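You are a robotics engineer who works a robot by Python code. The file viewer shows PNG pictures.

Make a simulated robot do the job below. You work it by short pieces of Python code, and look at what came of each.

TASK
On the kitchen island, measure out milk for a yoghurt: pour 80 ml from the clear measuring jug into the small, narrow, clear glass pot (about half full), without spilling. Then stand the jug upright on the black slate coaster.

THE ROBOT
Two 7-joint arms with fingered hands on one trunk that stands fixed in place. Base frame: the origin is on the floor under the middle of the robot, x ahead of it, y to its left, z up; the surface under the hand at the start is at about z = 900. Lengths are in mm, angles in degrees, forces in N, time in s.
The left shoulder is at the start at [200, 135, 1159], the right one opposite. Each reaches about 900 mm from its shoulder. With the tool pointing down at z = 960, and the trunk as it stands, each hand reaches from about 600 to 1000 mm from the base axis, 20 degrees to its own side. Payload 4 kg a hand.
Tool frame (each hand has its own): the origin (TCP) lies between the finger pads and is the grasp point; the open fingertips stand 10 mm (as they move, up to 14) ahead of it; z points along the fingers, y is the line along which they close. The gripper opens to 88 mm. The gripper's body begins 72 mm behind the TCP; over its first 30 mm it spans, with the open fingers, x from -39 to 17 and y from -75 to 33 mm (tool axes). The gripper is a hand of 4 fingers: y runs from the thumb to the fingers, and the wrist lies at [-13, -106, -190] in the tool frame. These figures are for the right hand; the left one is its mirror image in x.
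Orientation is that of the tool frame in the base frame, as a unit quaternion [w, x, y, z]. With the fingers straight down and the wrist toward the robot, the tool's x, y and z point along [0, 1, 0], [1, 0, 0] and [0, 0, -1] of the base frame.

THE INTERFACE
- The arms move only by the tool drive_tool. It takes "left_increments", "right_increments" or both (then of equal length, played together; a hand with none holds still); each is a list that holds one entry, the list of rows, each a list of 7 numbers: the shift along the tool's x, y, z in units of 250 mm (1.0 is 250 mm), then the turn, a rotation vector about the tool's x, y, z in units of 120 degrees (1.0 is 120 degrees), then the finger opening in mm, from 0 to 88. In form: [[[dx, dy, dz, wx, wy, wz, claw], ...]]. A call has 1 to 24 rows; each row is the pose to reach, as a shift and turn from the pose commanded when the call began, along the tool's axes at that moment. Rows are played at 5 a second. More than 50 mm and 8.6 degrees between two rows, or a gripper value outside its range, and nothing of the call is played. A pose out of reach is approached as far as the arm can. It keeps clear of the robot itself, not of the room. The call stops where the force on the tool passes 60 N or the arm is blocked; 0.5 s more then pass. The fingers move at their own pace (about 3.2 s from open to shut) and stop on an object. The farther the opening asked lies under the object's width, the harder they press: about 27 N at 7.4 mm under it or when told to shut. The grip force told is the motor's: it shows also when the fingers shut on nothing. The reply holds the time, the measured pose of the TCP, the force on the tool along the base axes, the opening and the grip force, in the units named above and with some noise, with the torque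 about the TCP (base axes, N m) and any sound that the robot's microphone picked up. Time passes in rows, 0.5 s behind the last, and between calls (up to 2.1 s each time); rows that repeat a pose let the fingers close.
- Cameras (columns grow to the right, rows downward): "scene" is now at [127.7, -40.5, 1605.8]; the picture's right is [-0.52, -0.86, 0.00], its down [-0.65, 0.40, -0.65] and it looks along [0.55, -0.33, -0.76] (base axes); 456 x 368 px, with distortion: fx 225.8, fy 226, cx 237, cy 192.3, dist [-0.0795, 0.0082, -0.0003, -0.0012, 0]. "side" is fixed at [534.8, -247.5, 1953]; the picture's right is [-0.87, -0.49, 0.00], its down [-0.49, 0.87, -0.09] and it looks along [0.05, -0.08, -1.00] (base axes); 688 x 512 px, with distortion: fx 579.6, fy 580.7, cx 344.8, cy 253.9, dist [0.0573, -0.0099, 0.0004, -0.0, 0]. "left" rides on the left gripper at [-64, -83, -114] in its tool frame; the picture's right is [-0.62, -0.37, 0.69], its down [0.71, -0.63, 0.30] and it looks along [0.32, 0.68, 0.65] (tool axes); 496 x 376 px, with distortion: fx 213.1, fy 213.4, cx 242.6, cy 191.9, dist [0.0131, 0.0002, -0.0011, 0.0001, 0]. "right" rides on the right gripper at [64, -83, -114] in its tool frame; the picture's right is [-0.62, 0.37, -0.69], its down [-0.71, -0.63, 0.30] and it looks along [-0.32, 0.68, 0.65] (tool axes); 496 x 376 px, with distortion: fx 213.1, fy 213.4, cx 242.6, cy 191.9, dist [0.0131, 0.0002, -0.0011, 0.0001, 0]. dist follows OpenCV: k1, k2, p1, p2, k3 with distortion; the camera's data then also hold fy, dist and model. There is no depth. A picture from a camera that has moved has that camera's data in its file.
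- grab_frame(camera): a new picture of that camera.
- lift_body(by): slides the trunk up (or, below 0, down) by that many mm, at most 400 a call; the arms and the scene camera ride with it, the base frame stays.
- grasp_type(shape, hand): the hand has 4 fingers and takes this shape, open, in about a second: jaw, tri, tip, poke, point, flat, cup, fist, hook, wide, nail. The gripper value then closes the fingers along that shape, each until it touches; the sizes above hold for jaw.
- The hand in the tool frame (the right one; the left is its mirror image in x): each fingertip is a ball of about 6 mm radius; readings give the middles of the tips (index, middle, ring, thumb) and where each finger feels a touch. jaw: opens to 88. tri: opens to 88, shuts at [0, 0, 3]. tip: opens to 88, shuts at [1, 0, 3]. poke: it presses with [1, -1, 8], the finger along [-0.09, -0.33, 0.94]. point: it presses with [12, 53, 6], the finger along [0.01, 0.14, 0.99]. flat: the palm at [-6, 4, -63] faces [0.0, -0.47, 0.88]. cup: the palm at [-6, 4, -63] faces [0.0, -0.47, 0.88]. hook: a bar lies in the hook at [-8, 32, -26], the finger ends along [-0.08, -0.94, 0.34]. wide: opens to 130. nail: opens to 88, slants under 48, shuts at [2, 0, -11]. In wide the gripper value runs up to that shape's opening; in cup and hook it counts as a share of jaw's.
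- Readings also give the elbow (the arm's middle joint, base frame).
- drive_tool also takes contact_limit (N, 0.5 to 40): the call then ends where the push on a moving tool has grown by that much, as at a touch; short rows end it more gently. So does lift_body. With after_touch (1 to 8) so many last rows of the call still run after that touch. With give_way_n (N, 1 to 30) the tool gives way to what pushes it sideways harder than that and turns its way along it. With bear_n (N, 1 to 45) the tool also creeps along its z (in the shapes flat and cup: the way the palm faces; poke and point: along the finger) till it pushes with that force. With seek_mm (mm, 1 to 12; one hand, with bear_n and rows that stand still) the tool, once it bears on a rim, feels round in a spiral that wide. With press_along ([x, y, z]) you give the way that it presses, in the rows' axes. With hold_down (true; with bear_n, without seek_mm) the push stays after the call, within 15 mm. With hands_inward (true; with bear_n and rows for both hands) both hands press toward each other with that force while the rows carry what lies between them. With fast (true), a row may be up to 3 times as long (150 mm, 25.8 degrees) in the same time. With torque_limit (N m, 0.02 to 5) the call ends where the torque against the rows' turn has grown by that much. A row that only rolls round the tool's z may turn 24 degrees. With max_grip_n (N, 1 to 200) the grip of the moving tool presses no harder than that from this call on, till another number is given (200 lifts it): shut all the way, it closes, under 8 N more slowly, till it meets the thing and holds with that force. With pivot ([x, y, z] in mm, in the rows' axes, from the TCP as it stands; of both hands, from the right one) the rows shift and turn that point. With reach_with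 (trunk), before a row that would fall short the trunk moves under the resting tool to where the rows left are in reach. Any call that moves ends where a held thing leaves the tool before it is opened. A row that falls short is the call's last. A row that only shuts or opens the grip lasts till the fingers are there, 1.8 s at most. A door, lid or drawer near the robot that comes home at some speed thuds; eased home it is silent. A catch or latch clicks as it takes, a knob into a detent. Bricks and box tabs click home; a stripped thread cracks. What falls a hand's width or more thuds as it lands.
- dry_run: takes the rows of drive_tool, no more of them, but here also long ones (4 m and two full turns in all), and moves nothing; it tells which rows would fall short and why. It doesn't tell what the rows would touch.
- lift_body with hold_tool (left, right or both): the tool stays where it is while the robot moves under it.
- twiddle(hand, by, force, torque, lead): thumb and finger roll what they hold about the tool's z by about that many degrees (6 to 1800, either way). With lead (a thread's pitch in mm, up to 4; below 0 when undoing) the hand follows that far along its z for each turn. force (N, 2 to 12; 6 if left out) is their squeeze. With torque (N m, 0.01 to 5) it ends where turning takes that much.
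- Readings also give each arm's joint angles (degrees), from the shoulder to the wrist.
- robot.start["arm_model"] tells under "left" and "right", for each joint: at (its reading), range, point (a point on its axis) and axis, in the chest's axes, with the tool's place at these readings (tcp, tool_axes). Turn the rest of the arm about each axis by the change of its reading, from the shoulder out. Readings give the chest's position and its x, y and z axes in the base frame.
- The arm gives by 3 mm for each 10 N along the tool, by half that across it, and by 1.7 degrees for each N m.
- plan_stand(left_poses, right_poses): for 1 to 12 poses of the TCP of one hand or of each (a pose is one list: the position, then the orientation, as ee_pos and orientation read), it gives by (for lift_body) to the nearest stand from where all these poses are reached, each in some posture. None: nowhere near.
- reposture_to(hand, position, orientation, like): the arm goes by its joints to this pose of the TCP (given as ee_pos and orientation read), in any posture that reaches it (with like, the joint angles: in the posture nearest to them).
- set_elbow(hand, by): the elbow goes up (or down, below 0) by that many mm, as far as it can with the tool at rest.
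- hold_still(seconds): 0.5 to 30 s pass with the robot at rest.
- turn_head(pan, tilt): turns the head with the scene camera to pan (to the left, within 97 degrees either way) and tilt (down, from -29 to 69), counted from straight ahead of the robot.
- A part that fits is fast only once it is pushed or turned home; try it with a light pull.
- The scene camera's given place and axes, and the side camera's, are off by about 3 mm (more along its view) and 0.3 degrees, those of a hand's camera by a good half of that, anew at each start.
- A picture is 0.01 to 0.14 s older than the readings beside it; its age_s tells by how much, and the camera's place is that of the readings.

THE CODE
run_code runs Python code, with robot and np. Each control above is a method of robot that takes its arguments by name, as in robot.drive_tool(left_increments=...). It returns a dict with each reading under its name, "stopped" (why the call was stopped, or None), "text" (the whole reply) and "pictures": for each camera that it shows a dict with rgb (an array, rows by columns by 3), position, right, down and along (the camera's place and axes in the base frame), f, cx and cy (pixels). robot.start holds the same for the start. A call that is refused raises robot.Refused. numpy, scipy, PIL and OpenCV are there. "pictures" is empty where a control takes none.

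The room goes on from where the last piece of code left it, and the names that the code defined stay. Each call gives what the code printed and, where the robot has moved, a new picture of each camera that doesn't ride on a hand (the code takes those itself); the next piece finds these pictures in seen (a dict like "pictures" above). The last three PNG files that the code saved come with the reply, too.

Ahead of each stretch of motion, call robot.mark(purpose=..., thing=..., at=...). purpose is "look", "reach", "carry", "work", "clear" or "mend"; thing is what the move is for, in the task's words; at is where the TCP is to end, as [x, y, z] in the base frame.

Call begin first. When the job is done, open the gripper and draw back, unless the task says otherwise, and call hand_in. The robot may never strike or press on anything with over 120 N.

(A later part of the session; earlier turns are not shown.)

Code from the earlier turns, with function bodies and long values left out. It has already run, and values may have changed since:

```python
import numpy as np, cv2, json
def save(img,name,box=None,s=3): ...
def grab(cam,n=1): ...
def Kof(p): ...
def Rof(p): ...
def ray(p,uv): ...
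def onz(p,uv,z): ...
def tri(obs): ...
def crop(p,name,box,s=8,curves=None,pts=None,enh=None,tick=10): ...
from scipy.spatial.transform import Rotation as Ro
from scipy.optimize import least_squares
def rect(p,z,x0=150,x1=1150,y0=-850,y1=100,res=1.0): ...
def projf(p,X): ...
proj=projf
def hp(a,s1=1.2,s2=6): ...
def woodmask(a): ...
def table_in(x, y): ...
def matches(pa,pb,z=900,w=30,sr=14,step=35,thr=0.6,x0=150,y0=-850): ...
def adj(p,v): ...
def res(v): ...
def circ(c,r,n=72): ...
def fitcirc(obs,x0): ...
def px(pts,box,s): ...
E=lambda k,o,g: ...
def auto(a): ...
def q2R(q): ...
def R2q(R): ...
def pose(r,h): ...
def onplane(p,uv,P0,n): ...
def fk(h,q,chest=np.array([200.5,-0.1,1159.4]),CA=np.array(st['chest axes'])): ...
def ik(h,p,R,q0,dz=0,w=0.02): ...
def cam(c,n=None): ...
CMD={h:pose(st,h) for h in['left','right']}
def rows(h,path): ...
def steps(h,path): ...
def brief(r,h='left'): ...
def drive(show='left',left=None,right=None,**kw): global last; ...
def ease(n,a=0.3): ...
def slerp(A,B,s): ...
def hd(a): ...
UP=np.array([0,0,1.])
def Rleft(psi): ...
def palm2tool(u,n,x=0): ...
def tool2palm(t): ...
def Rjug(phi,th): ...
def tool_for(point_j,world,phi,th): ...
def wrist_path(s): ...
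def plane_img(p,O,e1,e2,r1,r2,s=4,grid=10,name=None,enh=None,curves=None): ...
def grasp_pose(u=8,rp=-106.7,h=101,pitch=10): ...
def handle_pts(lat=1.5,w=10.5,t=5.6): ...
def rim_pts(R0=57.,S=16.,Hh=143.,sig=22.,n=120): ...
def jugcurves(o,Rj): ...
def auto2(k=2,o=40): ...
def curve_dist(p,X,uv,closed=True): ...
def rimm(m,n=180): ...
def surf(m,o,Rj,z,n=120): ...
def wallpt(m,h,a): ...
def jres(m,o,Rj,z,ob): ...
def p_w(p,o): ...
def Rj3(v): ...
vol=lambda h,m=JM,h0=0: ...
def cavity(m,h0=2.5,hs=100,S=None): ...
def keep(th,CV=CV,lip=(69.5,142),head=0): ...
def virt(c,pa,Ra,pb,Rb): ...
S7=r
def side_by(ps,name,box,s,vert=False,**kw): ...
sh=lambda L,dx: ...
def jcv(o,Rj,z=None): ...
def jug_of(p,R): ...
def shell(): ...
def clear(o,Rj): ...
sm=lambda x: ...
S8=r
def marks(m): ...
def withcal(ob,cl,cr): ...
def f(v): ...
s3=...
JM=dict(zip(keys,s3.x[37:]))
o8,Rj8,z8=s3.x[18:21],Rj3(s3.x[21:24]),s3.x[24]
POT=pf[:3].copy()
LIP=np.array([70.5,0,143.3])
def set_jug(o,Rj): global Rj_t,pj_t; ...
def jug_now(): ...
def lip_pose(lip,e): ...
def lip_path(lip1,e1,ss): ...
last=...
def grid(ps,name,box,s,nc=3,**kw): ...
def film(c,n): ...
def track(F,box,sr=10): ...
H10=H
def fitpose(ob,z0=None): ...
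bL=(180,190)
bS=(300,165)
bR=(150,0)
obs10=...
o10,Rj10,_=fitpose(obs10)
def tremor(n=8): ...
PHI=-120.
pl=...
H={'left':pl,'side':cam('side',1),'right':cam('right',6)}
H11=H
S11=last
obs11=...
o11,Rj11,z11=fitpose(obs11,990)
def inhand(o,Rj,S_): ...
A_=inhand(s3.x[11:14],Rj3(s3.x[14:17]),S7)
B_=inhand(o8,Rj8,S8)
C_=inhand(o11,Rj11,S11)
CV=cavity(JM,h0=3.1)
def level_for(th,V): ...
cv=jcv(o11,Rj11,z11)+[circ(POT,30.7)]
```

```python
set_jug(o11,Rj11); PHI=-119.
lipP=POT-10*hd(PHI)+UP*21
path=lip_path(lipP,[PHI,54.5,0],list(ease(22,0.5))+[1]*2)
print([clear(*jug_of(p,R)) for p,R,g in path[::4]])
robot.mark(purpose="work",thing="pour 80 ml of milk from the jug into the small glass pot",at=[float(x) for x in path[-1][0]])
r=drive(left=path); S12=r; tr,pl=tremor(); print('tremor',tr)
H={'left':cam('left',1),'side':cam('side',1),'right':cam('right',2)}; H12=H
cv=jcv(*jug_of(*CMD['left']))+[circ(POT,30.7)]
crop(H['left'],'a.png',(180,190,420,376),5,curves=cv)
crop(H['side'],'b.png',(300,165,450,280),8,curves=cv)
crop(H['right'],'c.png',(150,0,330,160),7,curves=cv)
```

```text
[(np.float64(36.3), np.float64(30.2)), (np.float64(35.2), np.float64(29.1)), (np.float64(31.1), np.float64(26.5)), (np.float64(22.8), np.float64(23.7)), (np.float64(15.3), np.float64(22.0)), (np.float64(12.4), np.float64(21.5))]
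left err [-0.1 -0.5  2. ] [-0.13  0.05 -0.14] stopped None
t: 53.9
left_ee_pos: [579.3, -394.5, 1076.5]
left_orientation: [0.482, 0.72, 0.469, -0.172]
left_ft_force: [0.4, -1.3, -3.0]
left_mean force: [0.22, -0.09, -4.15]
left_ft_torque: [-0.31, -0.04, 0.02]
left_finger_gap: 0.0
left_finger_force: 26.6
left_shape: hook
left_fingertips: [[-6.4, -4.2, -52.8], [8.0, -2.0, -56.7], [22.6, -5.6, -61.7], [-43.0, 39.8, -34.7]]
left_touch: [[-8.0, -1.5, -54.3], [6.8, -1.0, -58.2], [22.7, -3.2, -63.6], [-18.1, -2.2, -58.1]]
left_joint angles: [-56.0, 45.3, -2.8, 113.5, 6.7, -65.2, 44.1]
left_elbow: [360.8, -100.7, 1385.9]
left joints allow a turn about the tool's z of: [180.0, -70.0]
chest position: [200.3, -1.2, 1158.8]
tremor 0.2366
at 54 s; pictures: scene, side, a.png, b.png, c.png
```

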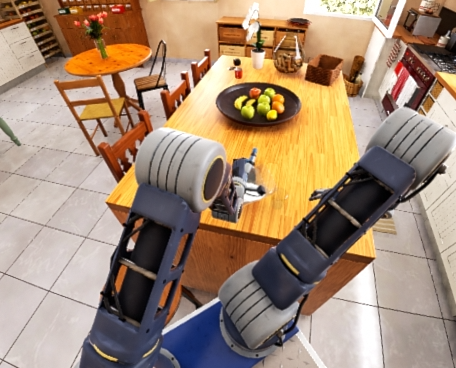

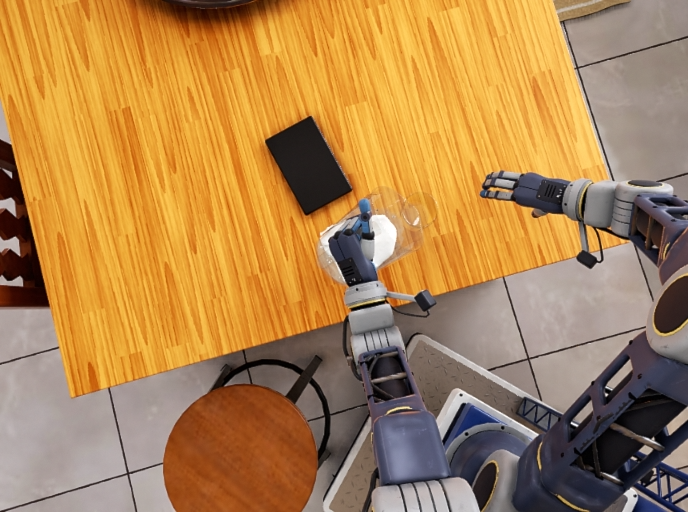

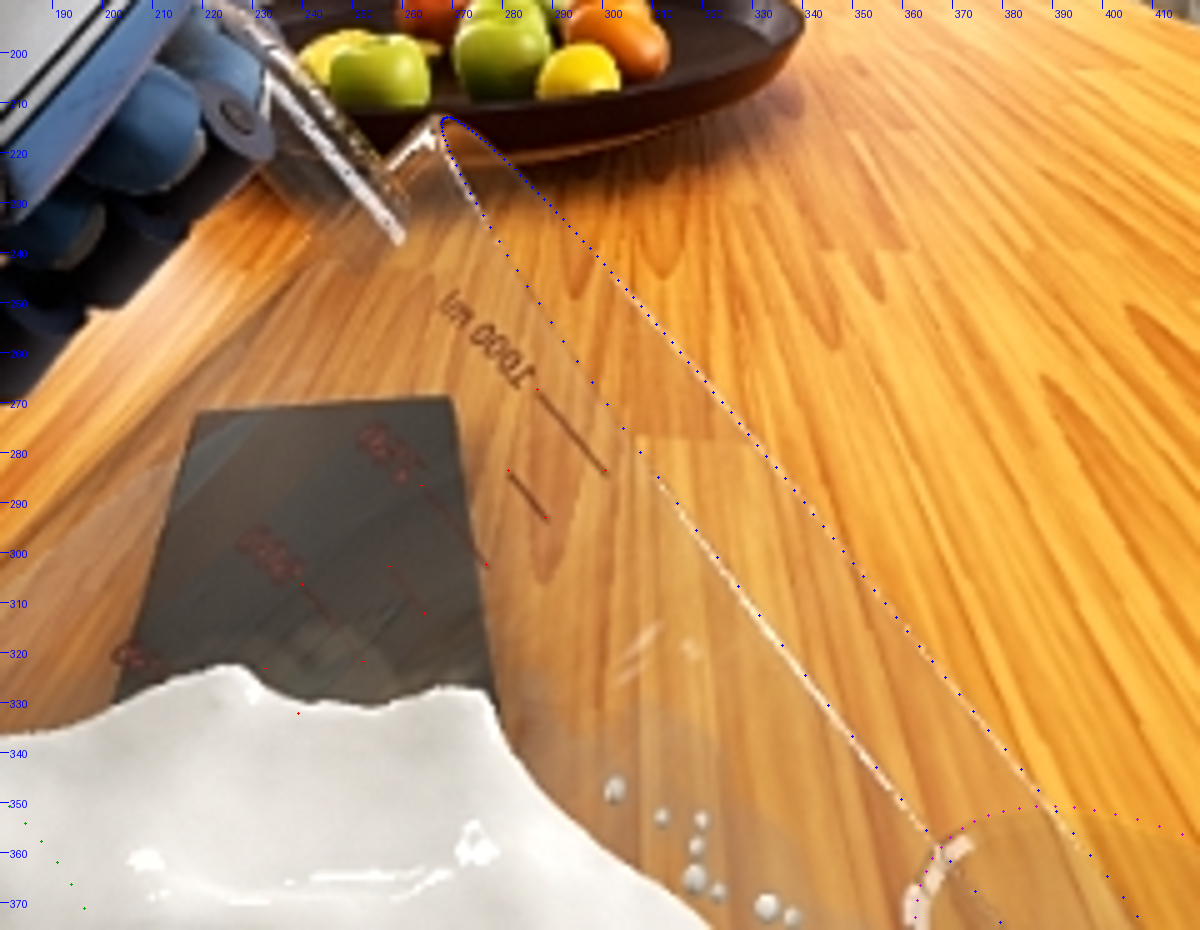

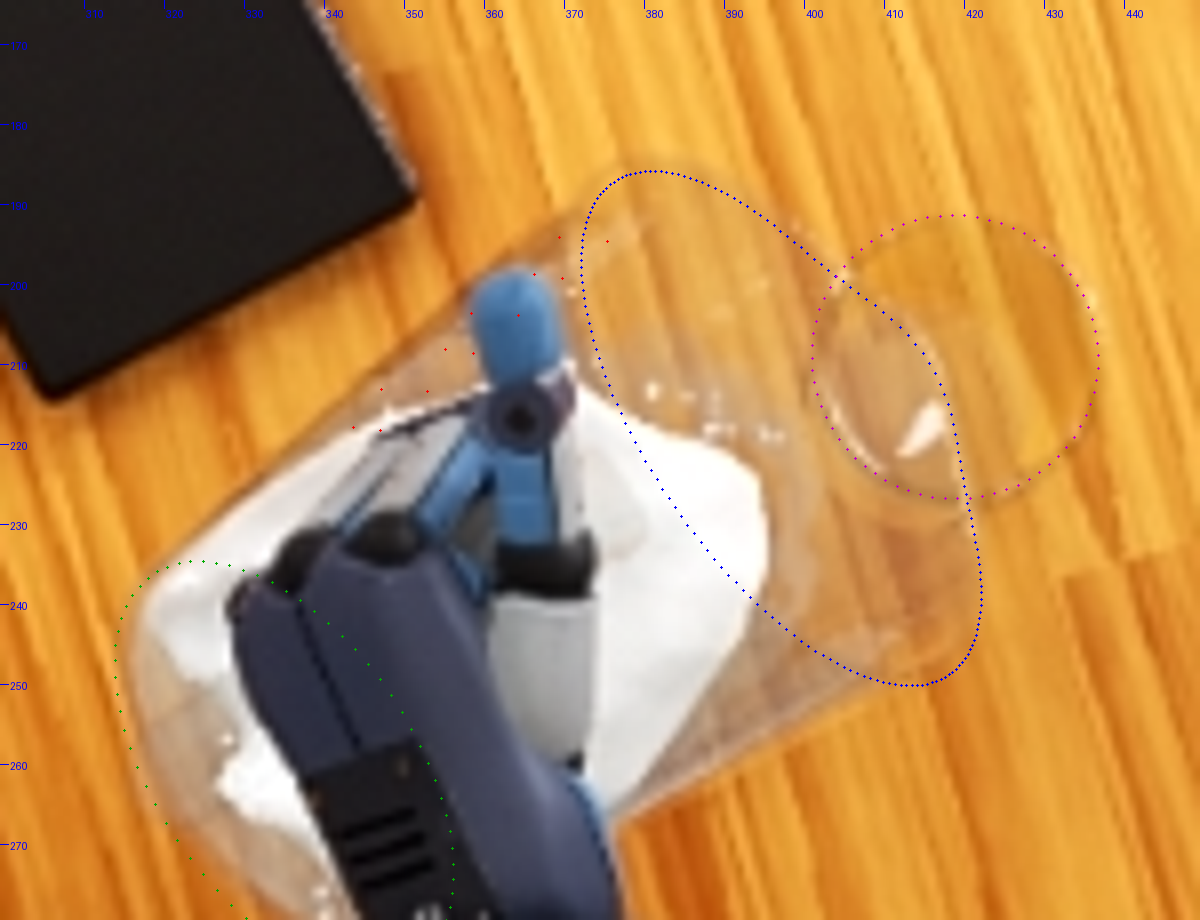

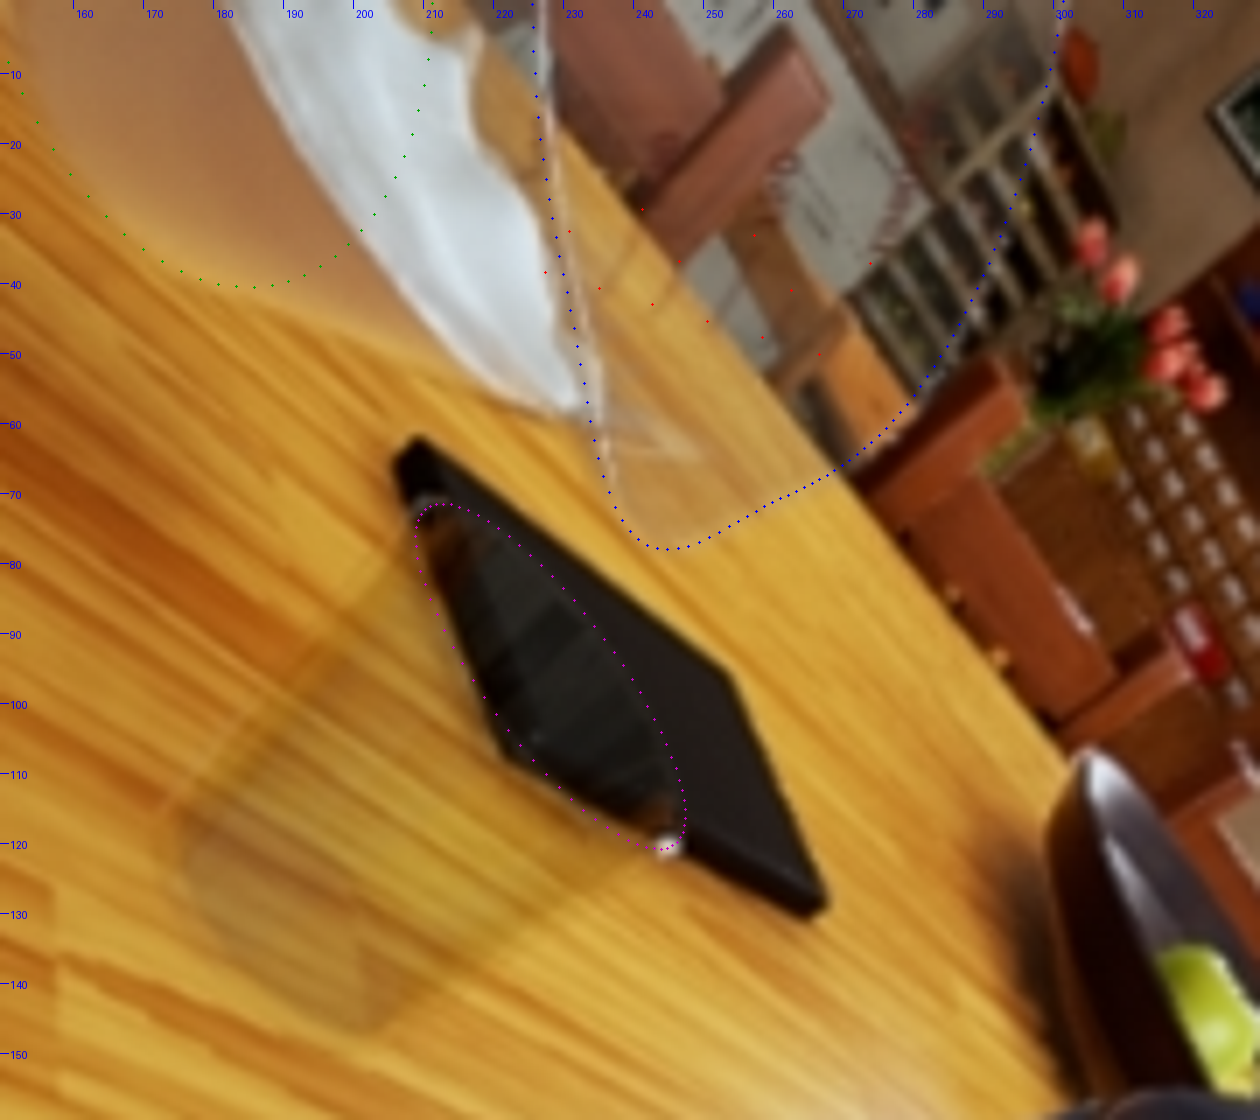

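```python
def white(p): a=cv2.GaussianBlur(p['rgb'].astype(np.float32),(0,0),0.8); return a[...,2]/(a[...,0]+40)
Wb=white(H12['right']); RC=dict(H12['right'])
hull=cv2.convexHull(proj(RC,np.vstack([circ(POT+2*UP,34),circ((POT[0],POT[1],901),50)])).astype(np.int32)); MK=np.zeros(Wb.shape,np.uint8); cv2.fillConvexPoly(MK,hull,1); MK[:68]=0
def milkpx(p): return int(((white(p)-Wb>0.2)&(MK>0)).sum())
def lip_at(th): return POT-9*hd(PHI)+UP*np.interp(th,[45,54.5,59,64],[38,21,16,13])
TH=54.5; FR=[]
def tilt(ths,show=None):
    global TH
    path=[lip_pose(lip_at(t),[PHI,t,0]) for t in ths]
    assert min(clear(*jug_of(p,R))[0] for p,R,g in path)>6.5
    global last
    r=robot.drive_tool(left_increments=rows('left',path)); last=r
    if r['stopped'] is not None: print(r['text']); raise RuntimeError('stopped')
    CMD['left']=path[-1][:2]; TH=ths[-1]; return r
hit=False
for ths in ([55,55.6,56],[56.5,57],[57.3,57.7],[58,58.3],[58.6,58.9],[59.2,59.5],[59.8,60],[60.3,60.5]):
    r=tilt(ths); F,_=film('right',3); n=[milkpx(p) for p in F]; FR.append(F[-1])
    print(r['t'],TH,n,r['left_ft_torque'],r['left_fingertips'][:3],clear(*jug_of(*CMD['left'])))
    if max(n)>12: hit=True; break
F,_=film('right',8); Hs=cam('side',1); Hl=cam('left',1); cv=jcv(*jug_of(*CMD['left']))+[circ(POT,30.7)]; TH_on=TH
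if hit: r=tilt([TH-.7,TH-1.8,TH-2.5])
Fa=cam('right',3); print(hit,TH,milkpx(Fa))
grid(FR[-3:]+F[::2]+[F[-1],Fa],'a.png',(150,20,300,160),3.6)
crop(Hs,'b.png',(340,165,460,270),8,curves=cv)
crop(Hl,'c.png',(180,190,496,376),4,curves=cv)
```

```text
57.1 56 [0, 0, 0] [0.0, -0.08, 0.02] [[-6.4, -4.2, -52.8], [8.0, -2.0, -56.7], [22.6, -5.6, -61.7]] (np.float64(11.1), np.float64(23.2))
57.9 57 [0, 0, 0] [-0.11, -0.21, -0.01] [[-6.4, -4.2, -52.8], [8.0, -2.0, -56.7], [22.6, -5.6, -61.7]] (np.float64(10.5), np.float64(24.3))
59.0 57.7 [0, 0, 0] [-0.19, -0.1, -0.04] [[-6.4, -4.2, -52.8], [8.0, -2.0, -56.7], [22.6, -5.6, -61.7]] (np.float64(10.1), np.float64(25.2))
59.9 58.3 [0, 0, 0] [-0.08, -0.01, 0.03] [[-5.9, -4.5, -54.1], [8.0, -2.0, -56.7], [22.6, -5.6, -61.7]] (np.float64(9.8), np.float64(25.9))
60.5 58.9 [0, 0, 0] [-0.17, -0.04, 0.0] [[-5.5, -4.2, -53.1], [8.0, -2.0, -56.7], [22.6, -5.6, -61.7]] (np.float64(9.4), np.float64(26.6))
61.4 59.5 [278, 325, 358] [-0.18, -0.06, 0.0] [[-5.5, -4.2, -53.1], [8.0, -2.0, -56.7], [22.6, -5.6, -61.7]] (np.float64(9.3), np.float64(27.6))
True 57.0 401
at 63 s; pictures: scene, side, a.png, b.png, c.png
```

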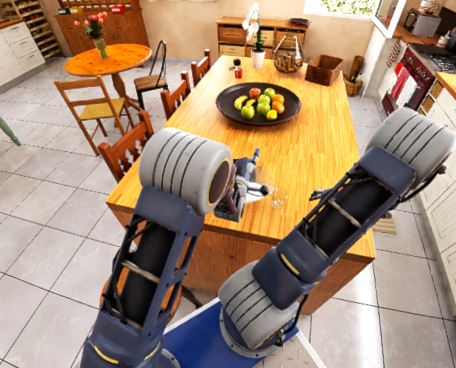

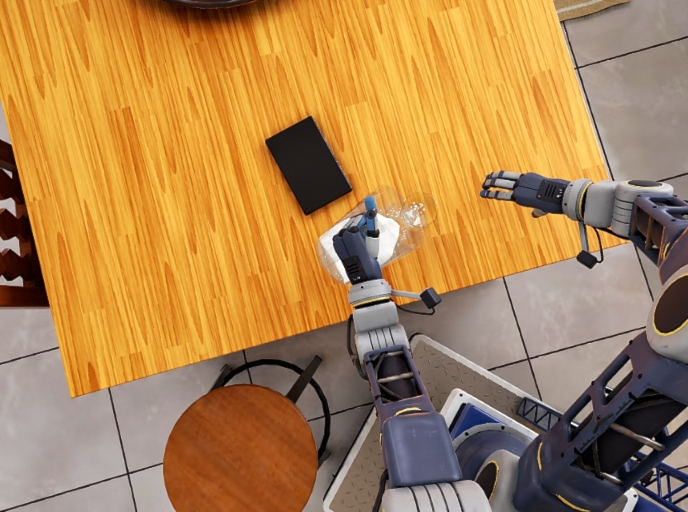

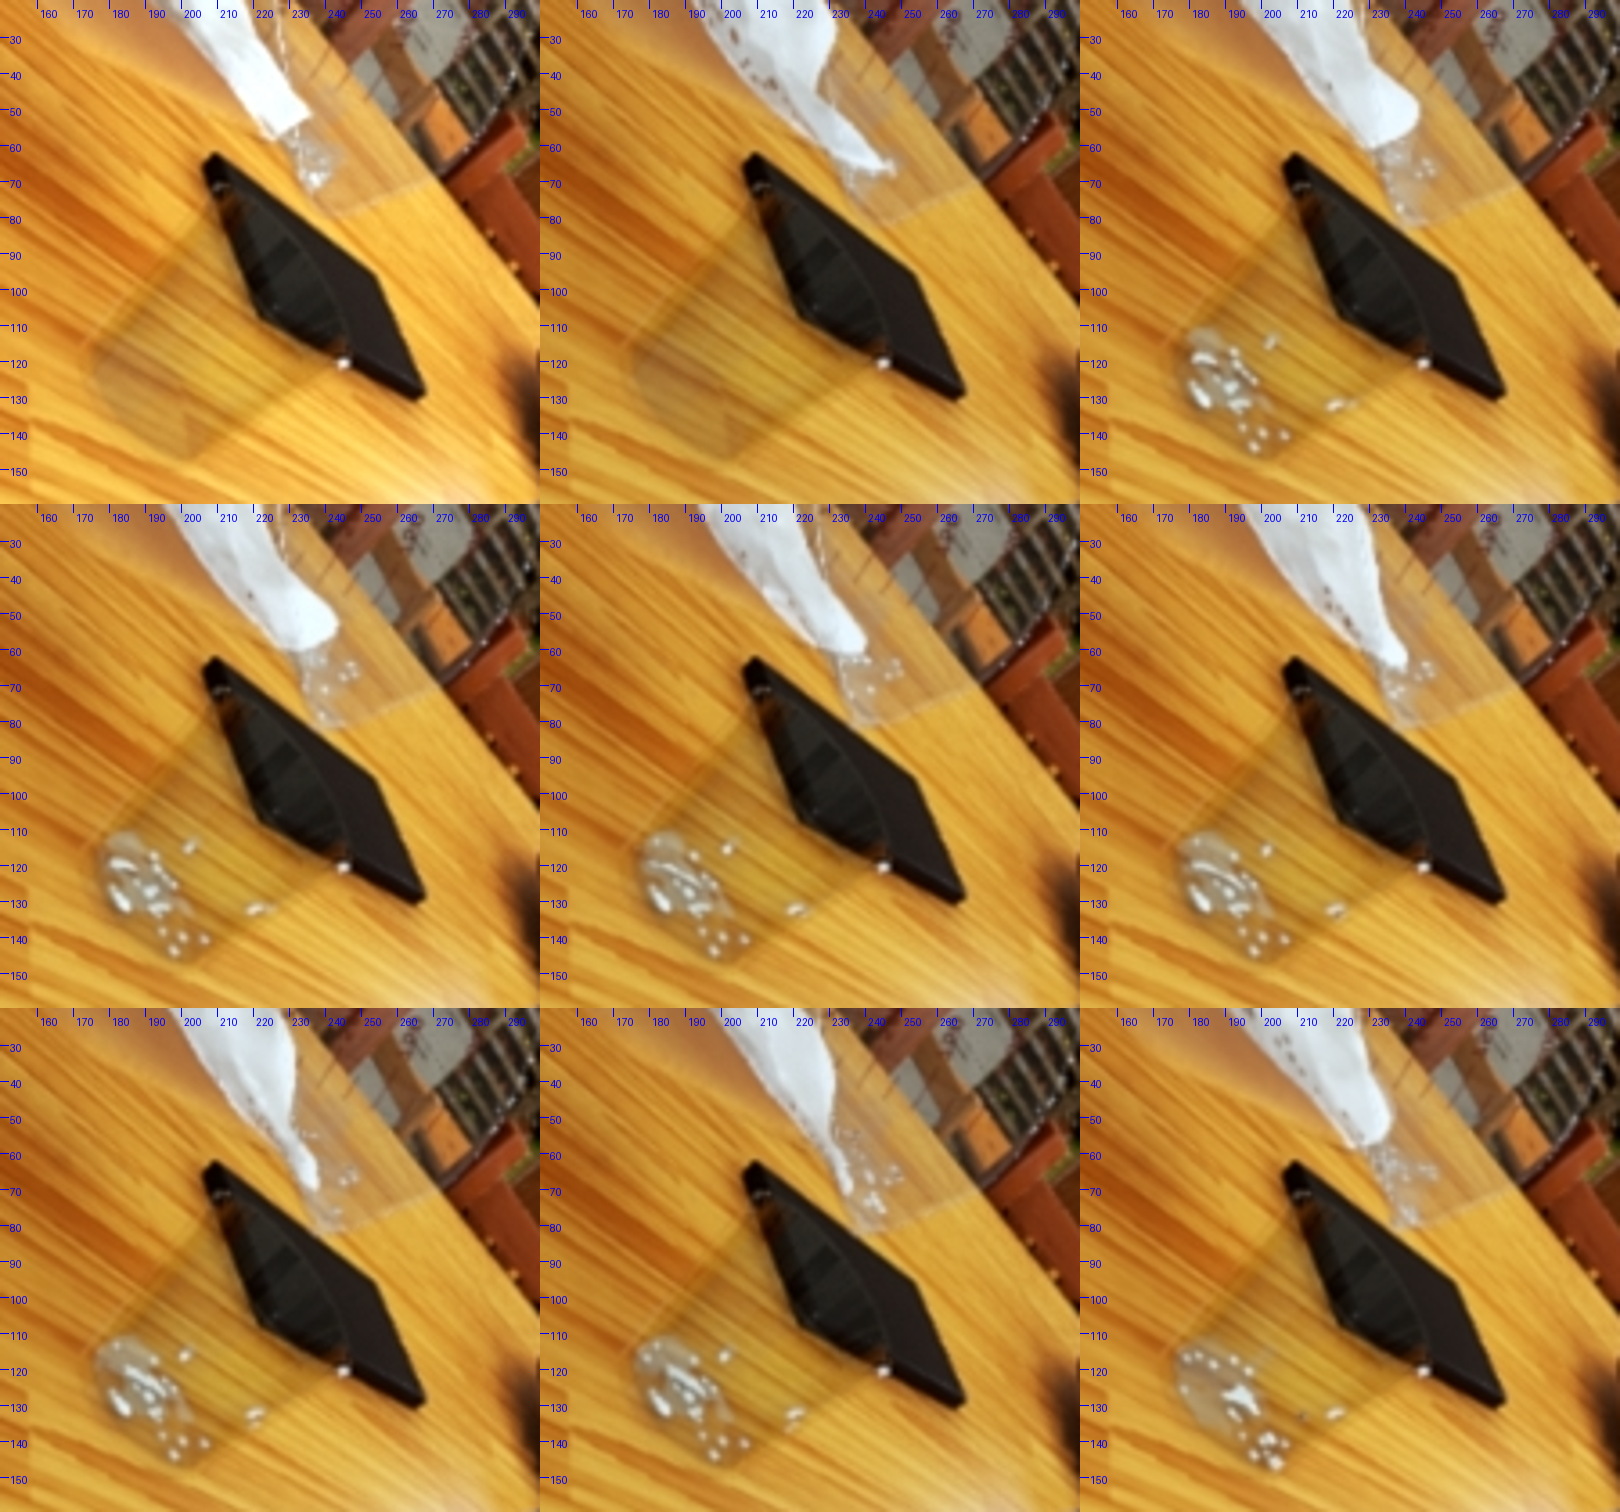

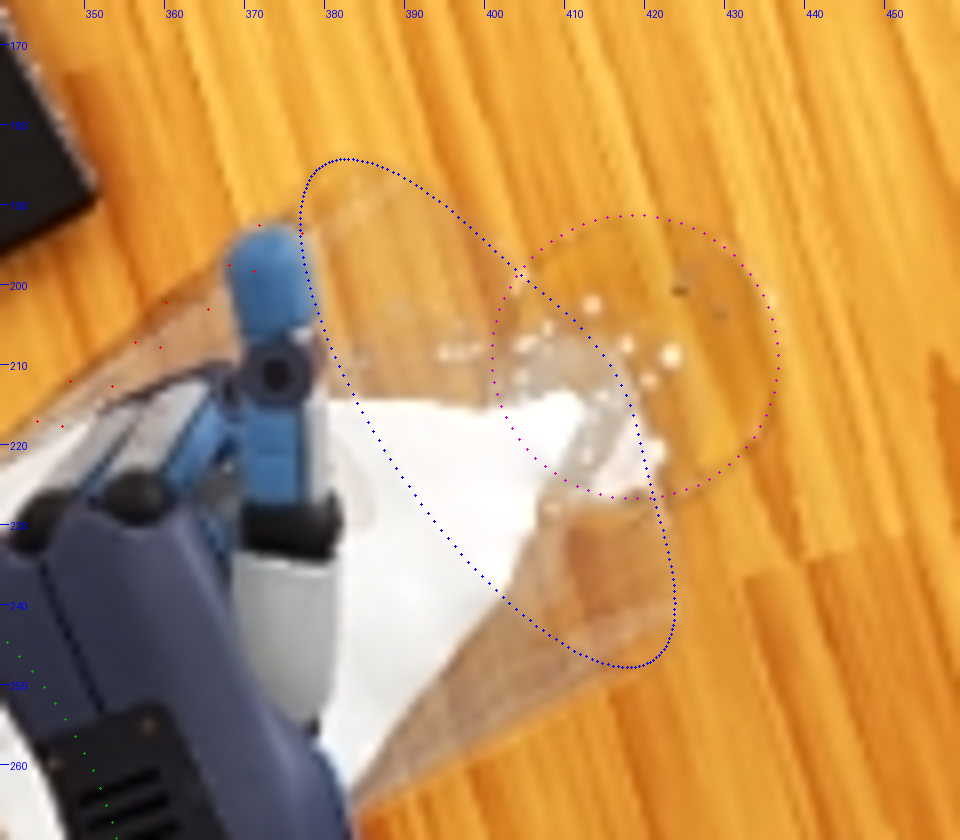

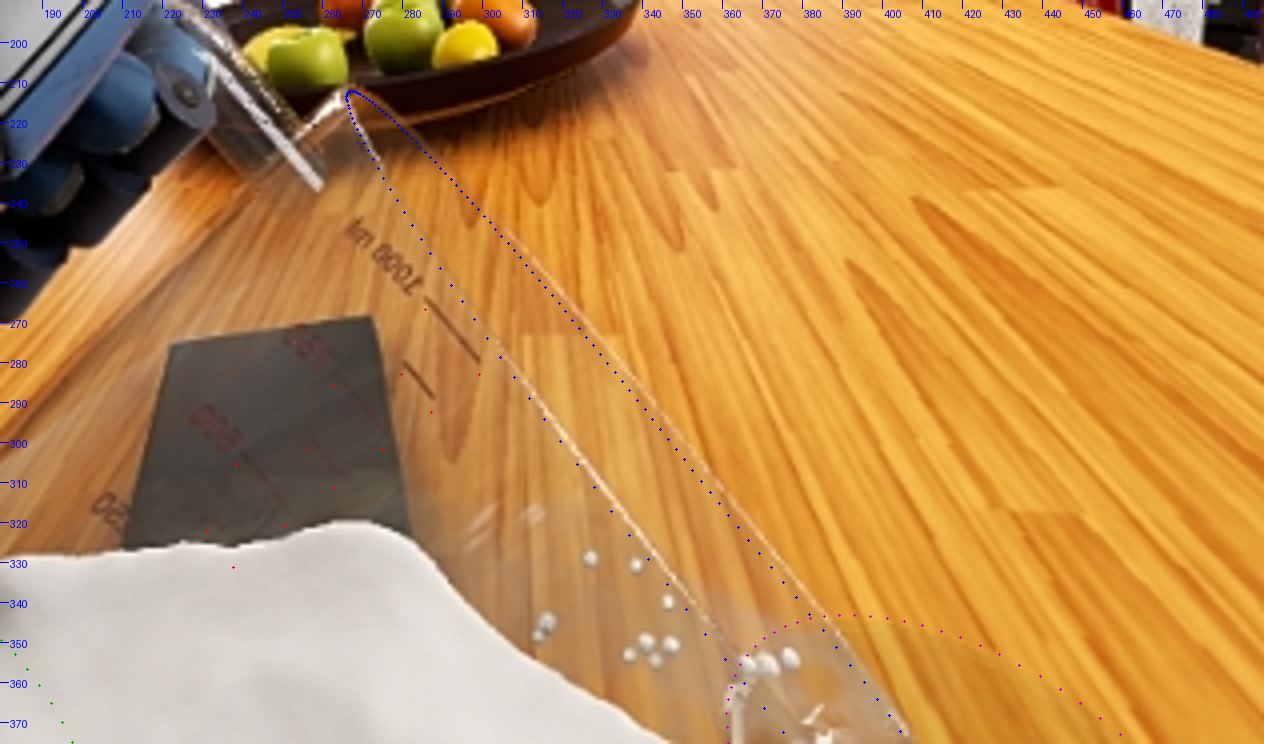

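```python
OFF=np.array([-8.,-2.,0.])
def lip_at(th): return POT+OFF[0]*hd(PHI)+OFF[1]*hd(PHI+90)+UP*(OFF[2]+np.interp(th,[38,45,54.5,57,59,64],[62,38,20,16,13.6,11.2]))
print([clear(*jug_of(*lip_pose(lip_at(t),[PHI,t,0])[:2])) for t in(57,59,61,63,65)])
rin=lambda z:24.6+(z-903)*(29.3-24.6)/65.3
def potvol(z,z0=903.): return np.pi*(z-z0)*(rin(z)**2+rin(z)*rin(z0)+rin(z0)**2)/3000
VD=np.degrees(np.arctan2(*(POT-RC['position'])[[1,0]]))
def level(p):
    W=white(p); zs=np.arange(901,962,0.25); est=[]
    for a in np.arange(-55,56,10):
        X=np.array([np.r_[POT[:2],z]+rin(z)*hd(VD+a) for z in zs]); uv=proj(RC,X).astype(np.float32); w=cv2.remap(W,uv[:,:1],uv[:,1:],cv2.INTER_LINEAR).ravel()
        k=np.argmax(np.cumsum(w-0.53)[:]-0*zs) if w.max()>0.6 else 0
        g=w[:-12]-w[12:]; est.append(zs[np.argmax(g)+6] if g.max()>0.2 else np.nan)
    return np.nanmedian(est) if np.isfinite(est).sum()>5 else 903.
def tilt(ths):
    global TH,last
    path=[lip_pose(lip_at(t),[PHI,t,0]) for t in ths]
    assert min(clear(*jug_of(p,R))[0] for p,R,g in path)>5.5
    r=robot.drive_tool(left_increments=rows('left',path)); last=r
    if r['stopped'] is not None: print(r['text']); raise RuntimeError('stopped')
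    CMD['left']=path[-1][:2]; TH=ths[-1]; return r
hin=cv2.convexHull(proj(RC,np.vstack([circ(POT+2*UP,33),circ((POT[0],POT[1],900),28)])).astype(np.int32)); MO=np.zeros(Wb.shape,np.uint8); MO[72:175,120:232]=1; MO[100:160,200:262]=1; cv2.fillConvexPoly(MO,hin,0)
def outpx(p): return int(((white(p)-Wb>0.22)&(MO>0)).sum())
FR=[]
for ths in ([57.4,58.1,58.8,59.4,59.8],[60.05,60.3],[60.55,60.8],[61.0,61.2]):
    r=tilt(ths); F,_=film('right',4); FR+=[F[0],F[-1]]; z=np.median([level(p) for p in F]); n=[outpx(p) for p in F]
    print(r['t'],TH,'z',z,round(potvol(z)),n,r['left_ft_torque'],r['left_fingertips'][:3])
    if min(n)>25 or potvol(z)>22: break
if min(n)>25: tilt([TH-1,TH-2.5,TH-4])
H={'right':cam('right',8),'side':cam('side',6),'left':cam('left',5)}; H13=H; cv=jcv(*jug_of(*CMD['left']))+[circ(POT,30.7)]
grid(FR,'a.png',(150,30,290,165),3.2,nc=4)
crop(H['side'],'b.png',(340,165,470,270),8,curves=cv)
crop(H['right'],'c.png',(130,0,330,180),6,curves=cv)
```

```text
[(np.float64(8.2), np.float64(22.1)), (np.float64(6.8), np.float64(24.4)), (np.float64(6.8), np.float64(28.1)), (np.float64(6.9), np.float64(31.9)), (np.float64(7.2), np.float64(36.2))]
66.3 59.8 z 903.0 0 [0, 2, 0, 0] [-0.18, -0.07, 0.0] [[-5.5, -4.2, -53.1], [8.0, -2.0, -56.7], [22.6, -5.6, -61.7]]
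67.3 60.3 z 903.0 0 [0, 0, 0, 0] [-0.27, -0.01, 0.0] [[-5.5, -4.2, -53.1], [8.0, -2.0, -56.7], [22.6, -5.6, -61.7]]
68.1 60.8 z 903.0 0 [0, 0, 2, 0] [-0.33, 0.07, 0.01] [[-5.5, -4.2, -53.1], [8.0, -2.0, -56.7], [22.6, -5.6, -61.7]]
69.0 61.2 z 903.0 0 [0, 0, 0, 1] [-0.09, -0.03, 0.0] [[-5.5, -4.2, -53.1], [8.0, -2.0, -56.7], [22.6, -5.6, -61.7]]
at 70 s; pictures: scene, side, a.png, b.png, c.png
```

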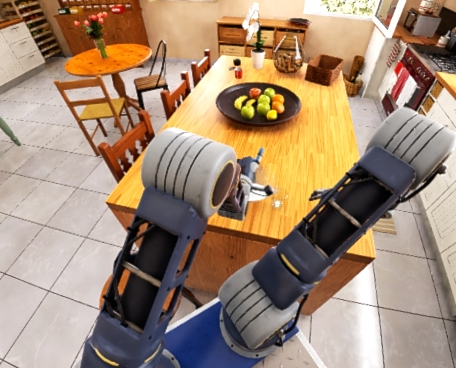

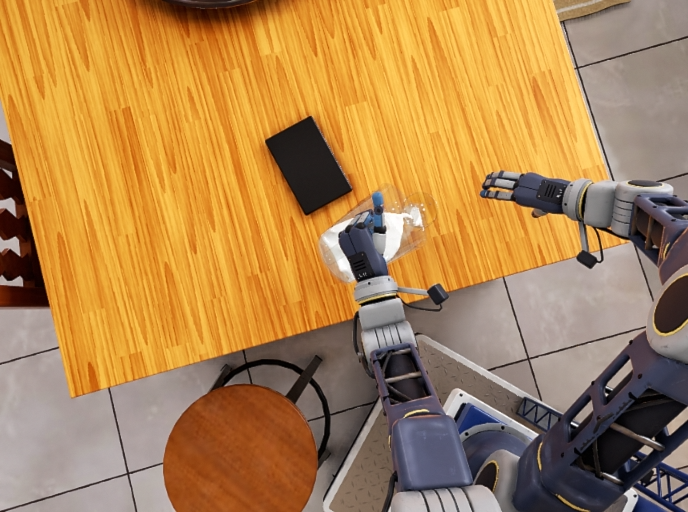

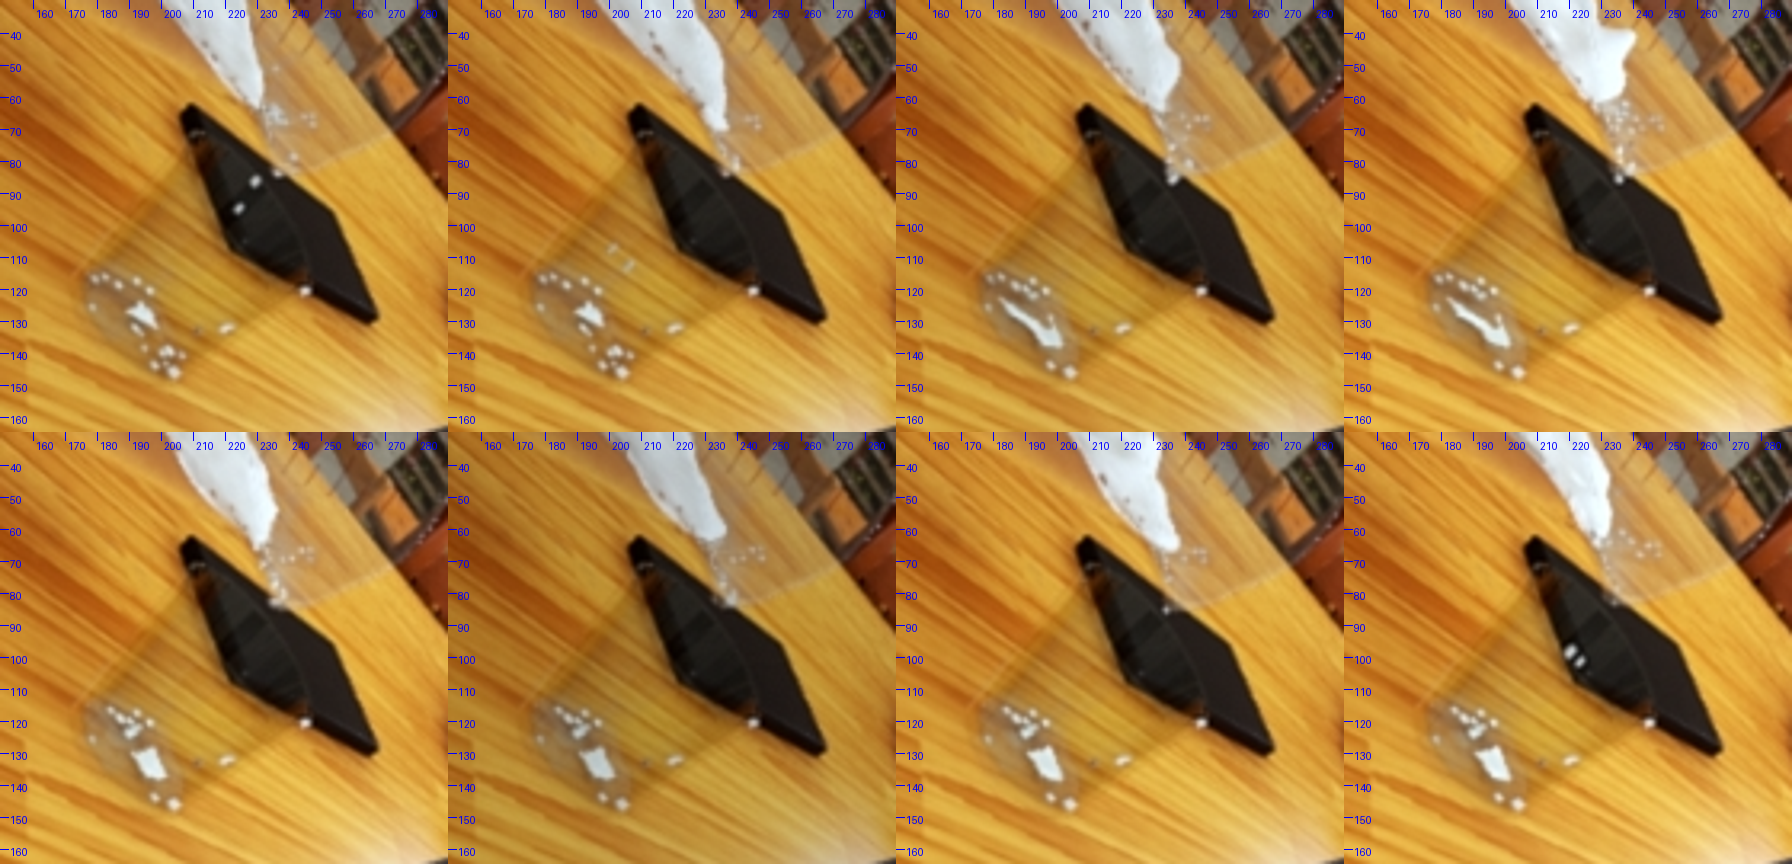

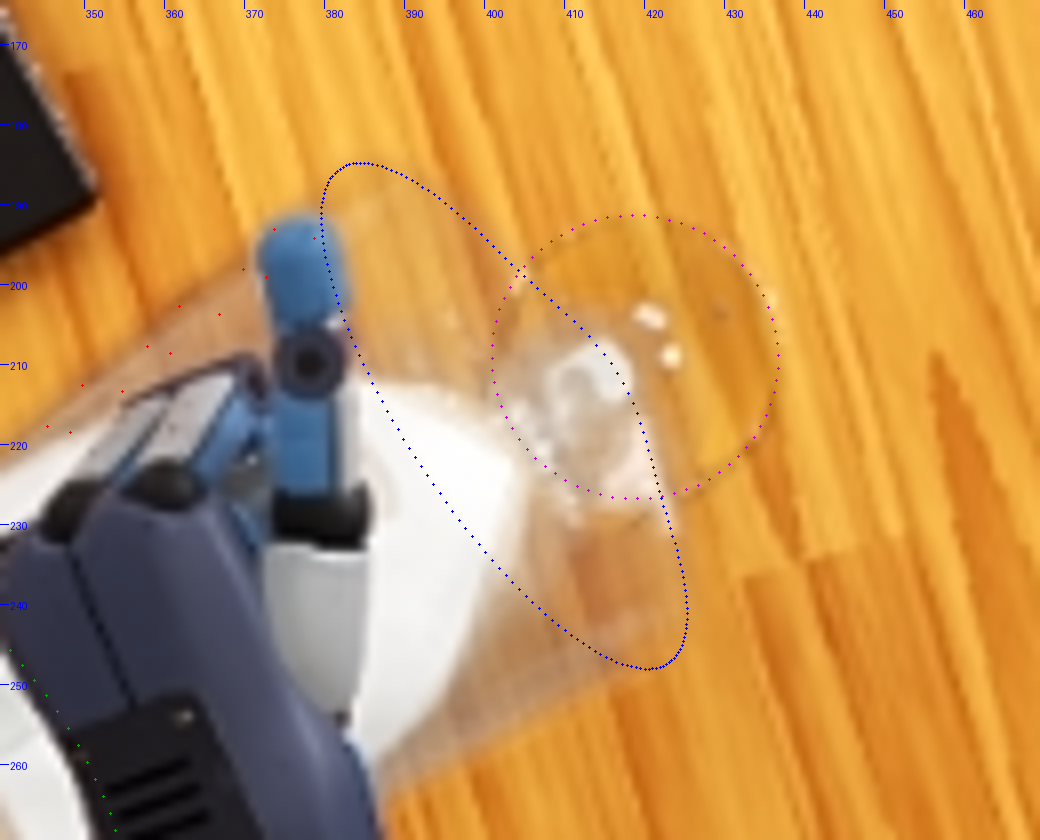

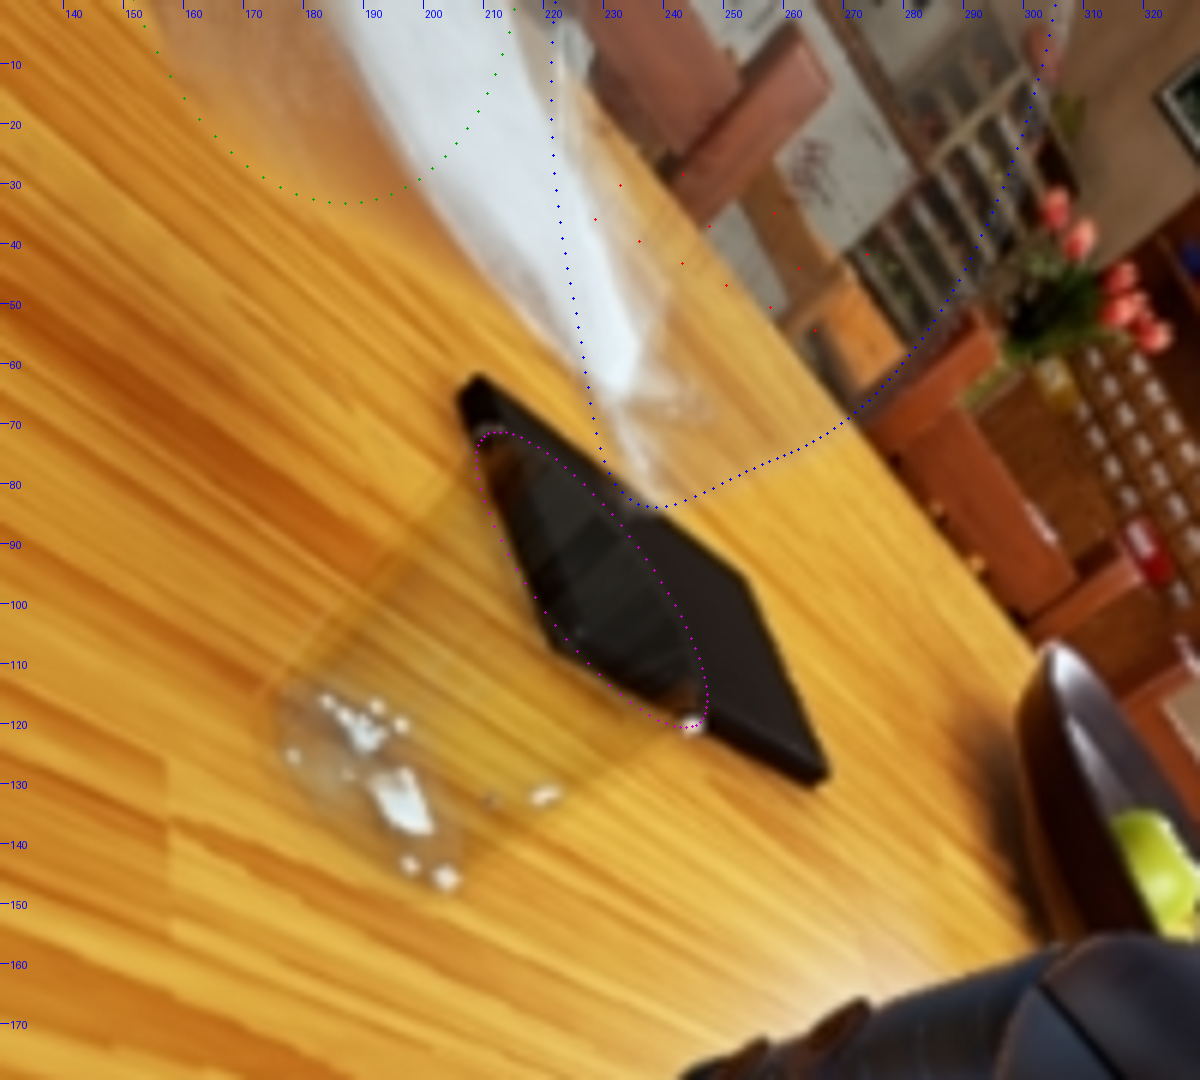

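```python
FR=[]
for k in range(5):
    r=tilt([TH+.3,TH+.6,TH+.9] if k<2 else [TH+.3,TH+.6]); F,_=film('right',4); FR+=[F[0],F[-1]]; z=np.median([level(p) for p in F]); n=[outpx(p) for p in F]
    print(r['t'],round(TH,2),'z',z,round(potvol(z)),n,r['left_ft_torque'],r['left_fingertips'][:3])
    if min(n)>25 or potvol(z)>20: break
if min(n)>25: tilt([TH-1,TH-2.5,TH-4])
H={'right':cam('right',6),'side':cam('side',3),'left':cam('left',3)}; H14=H; cv=jcv(*jug_of(*CMD['left']))+[circ(POT,30.7)]
z=level(H['right']); print(z,potvol(z))
grid(FR[-8:],'a.png',(150,30,290,165),3.2,nc=4)
crop(H['side'],'b.png',(340,165,470,270),8,curves=cv)
crop(H['right'],'c.png',(130,0,330,180),6,curves=cv+[circ((POT[0],POT[1],z),rin(z),36)])
```

```text
72.9 62.1 z 902.8125 0 [0, 2, 0, 6] [-0.36, 0.1, 0.04] [[-6.2, -4.3, -54.1], [8.0, -2.0, -56.7], [22.6, -5.6, -61.7]]
74.1 63.0 z 905.0 4 [0, 1, 5, 4] [-0.25, 0.03, 0.01] [[-6.2, -4.3, -54.1], [8.0, -2.0, -56.7], [22.6, -5.6, -61.7]]
75.1 63.6 z 906.1875 6 [7, 5, 7, 2] [-0.18, -0.02, 0.02] [[-6.2, -4.3, -54.1], [8.0, -2.0, -56.7], [22.6, -5.6, -61.7]]
76.1 64.2 z 907.8125 9 [16, 11, 17, 13] [-0.22, -0.08, -0.04] [[-6.0, -4.2, -53.0], [8.0, -2.0, -56.7], [22.6, -5.6, -61.7]]
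76.9 64.8 z 909.75 13 [16, 14, 14, 13] [-0.18, -0.04, 0.01] [[-6.0, -4.2, -53.0], [8.0, -2.0, -56.7], [22.6, -5.6, -61.7]]
910.75 15.070660745357971
at 77 s; pictures: scene, side, a.png, b.png, c.png
```

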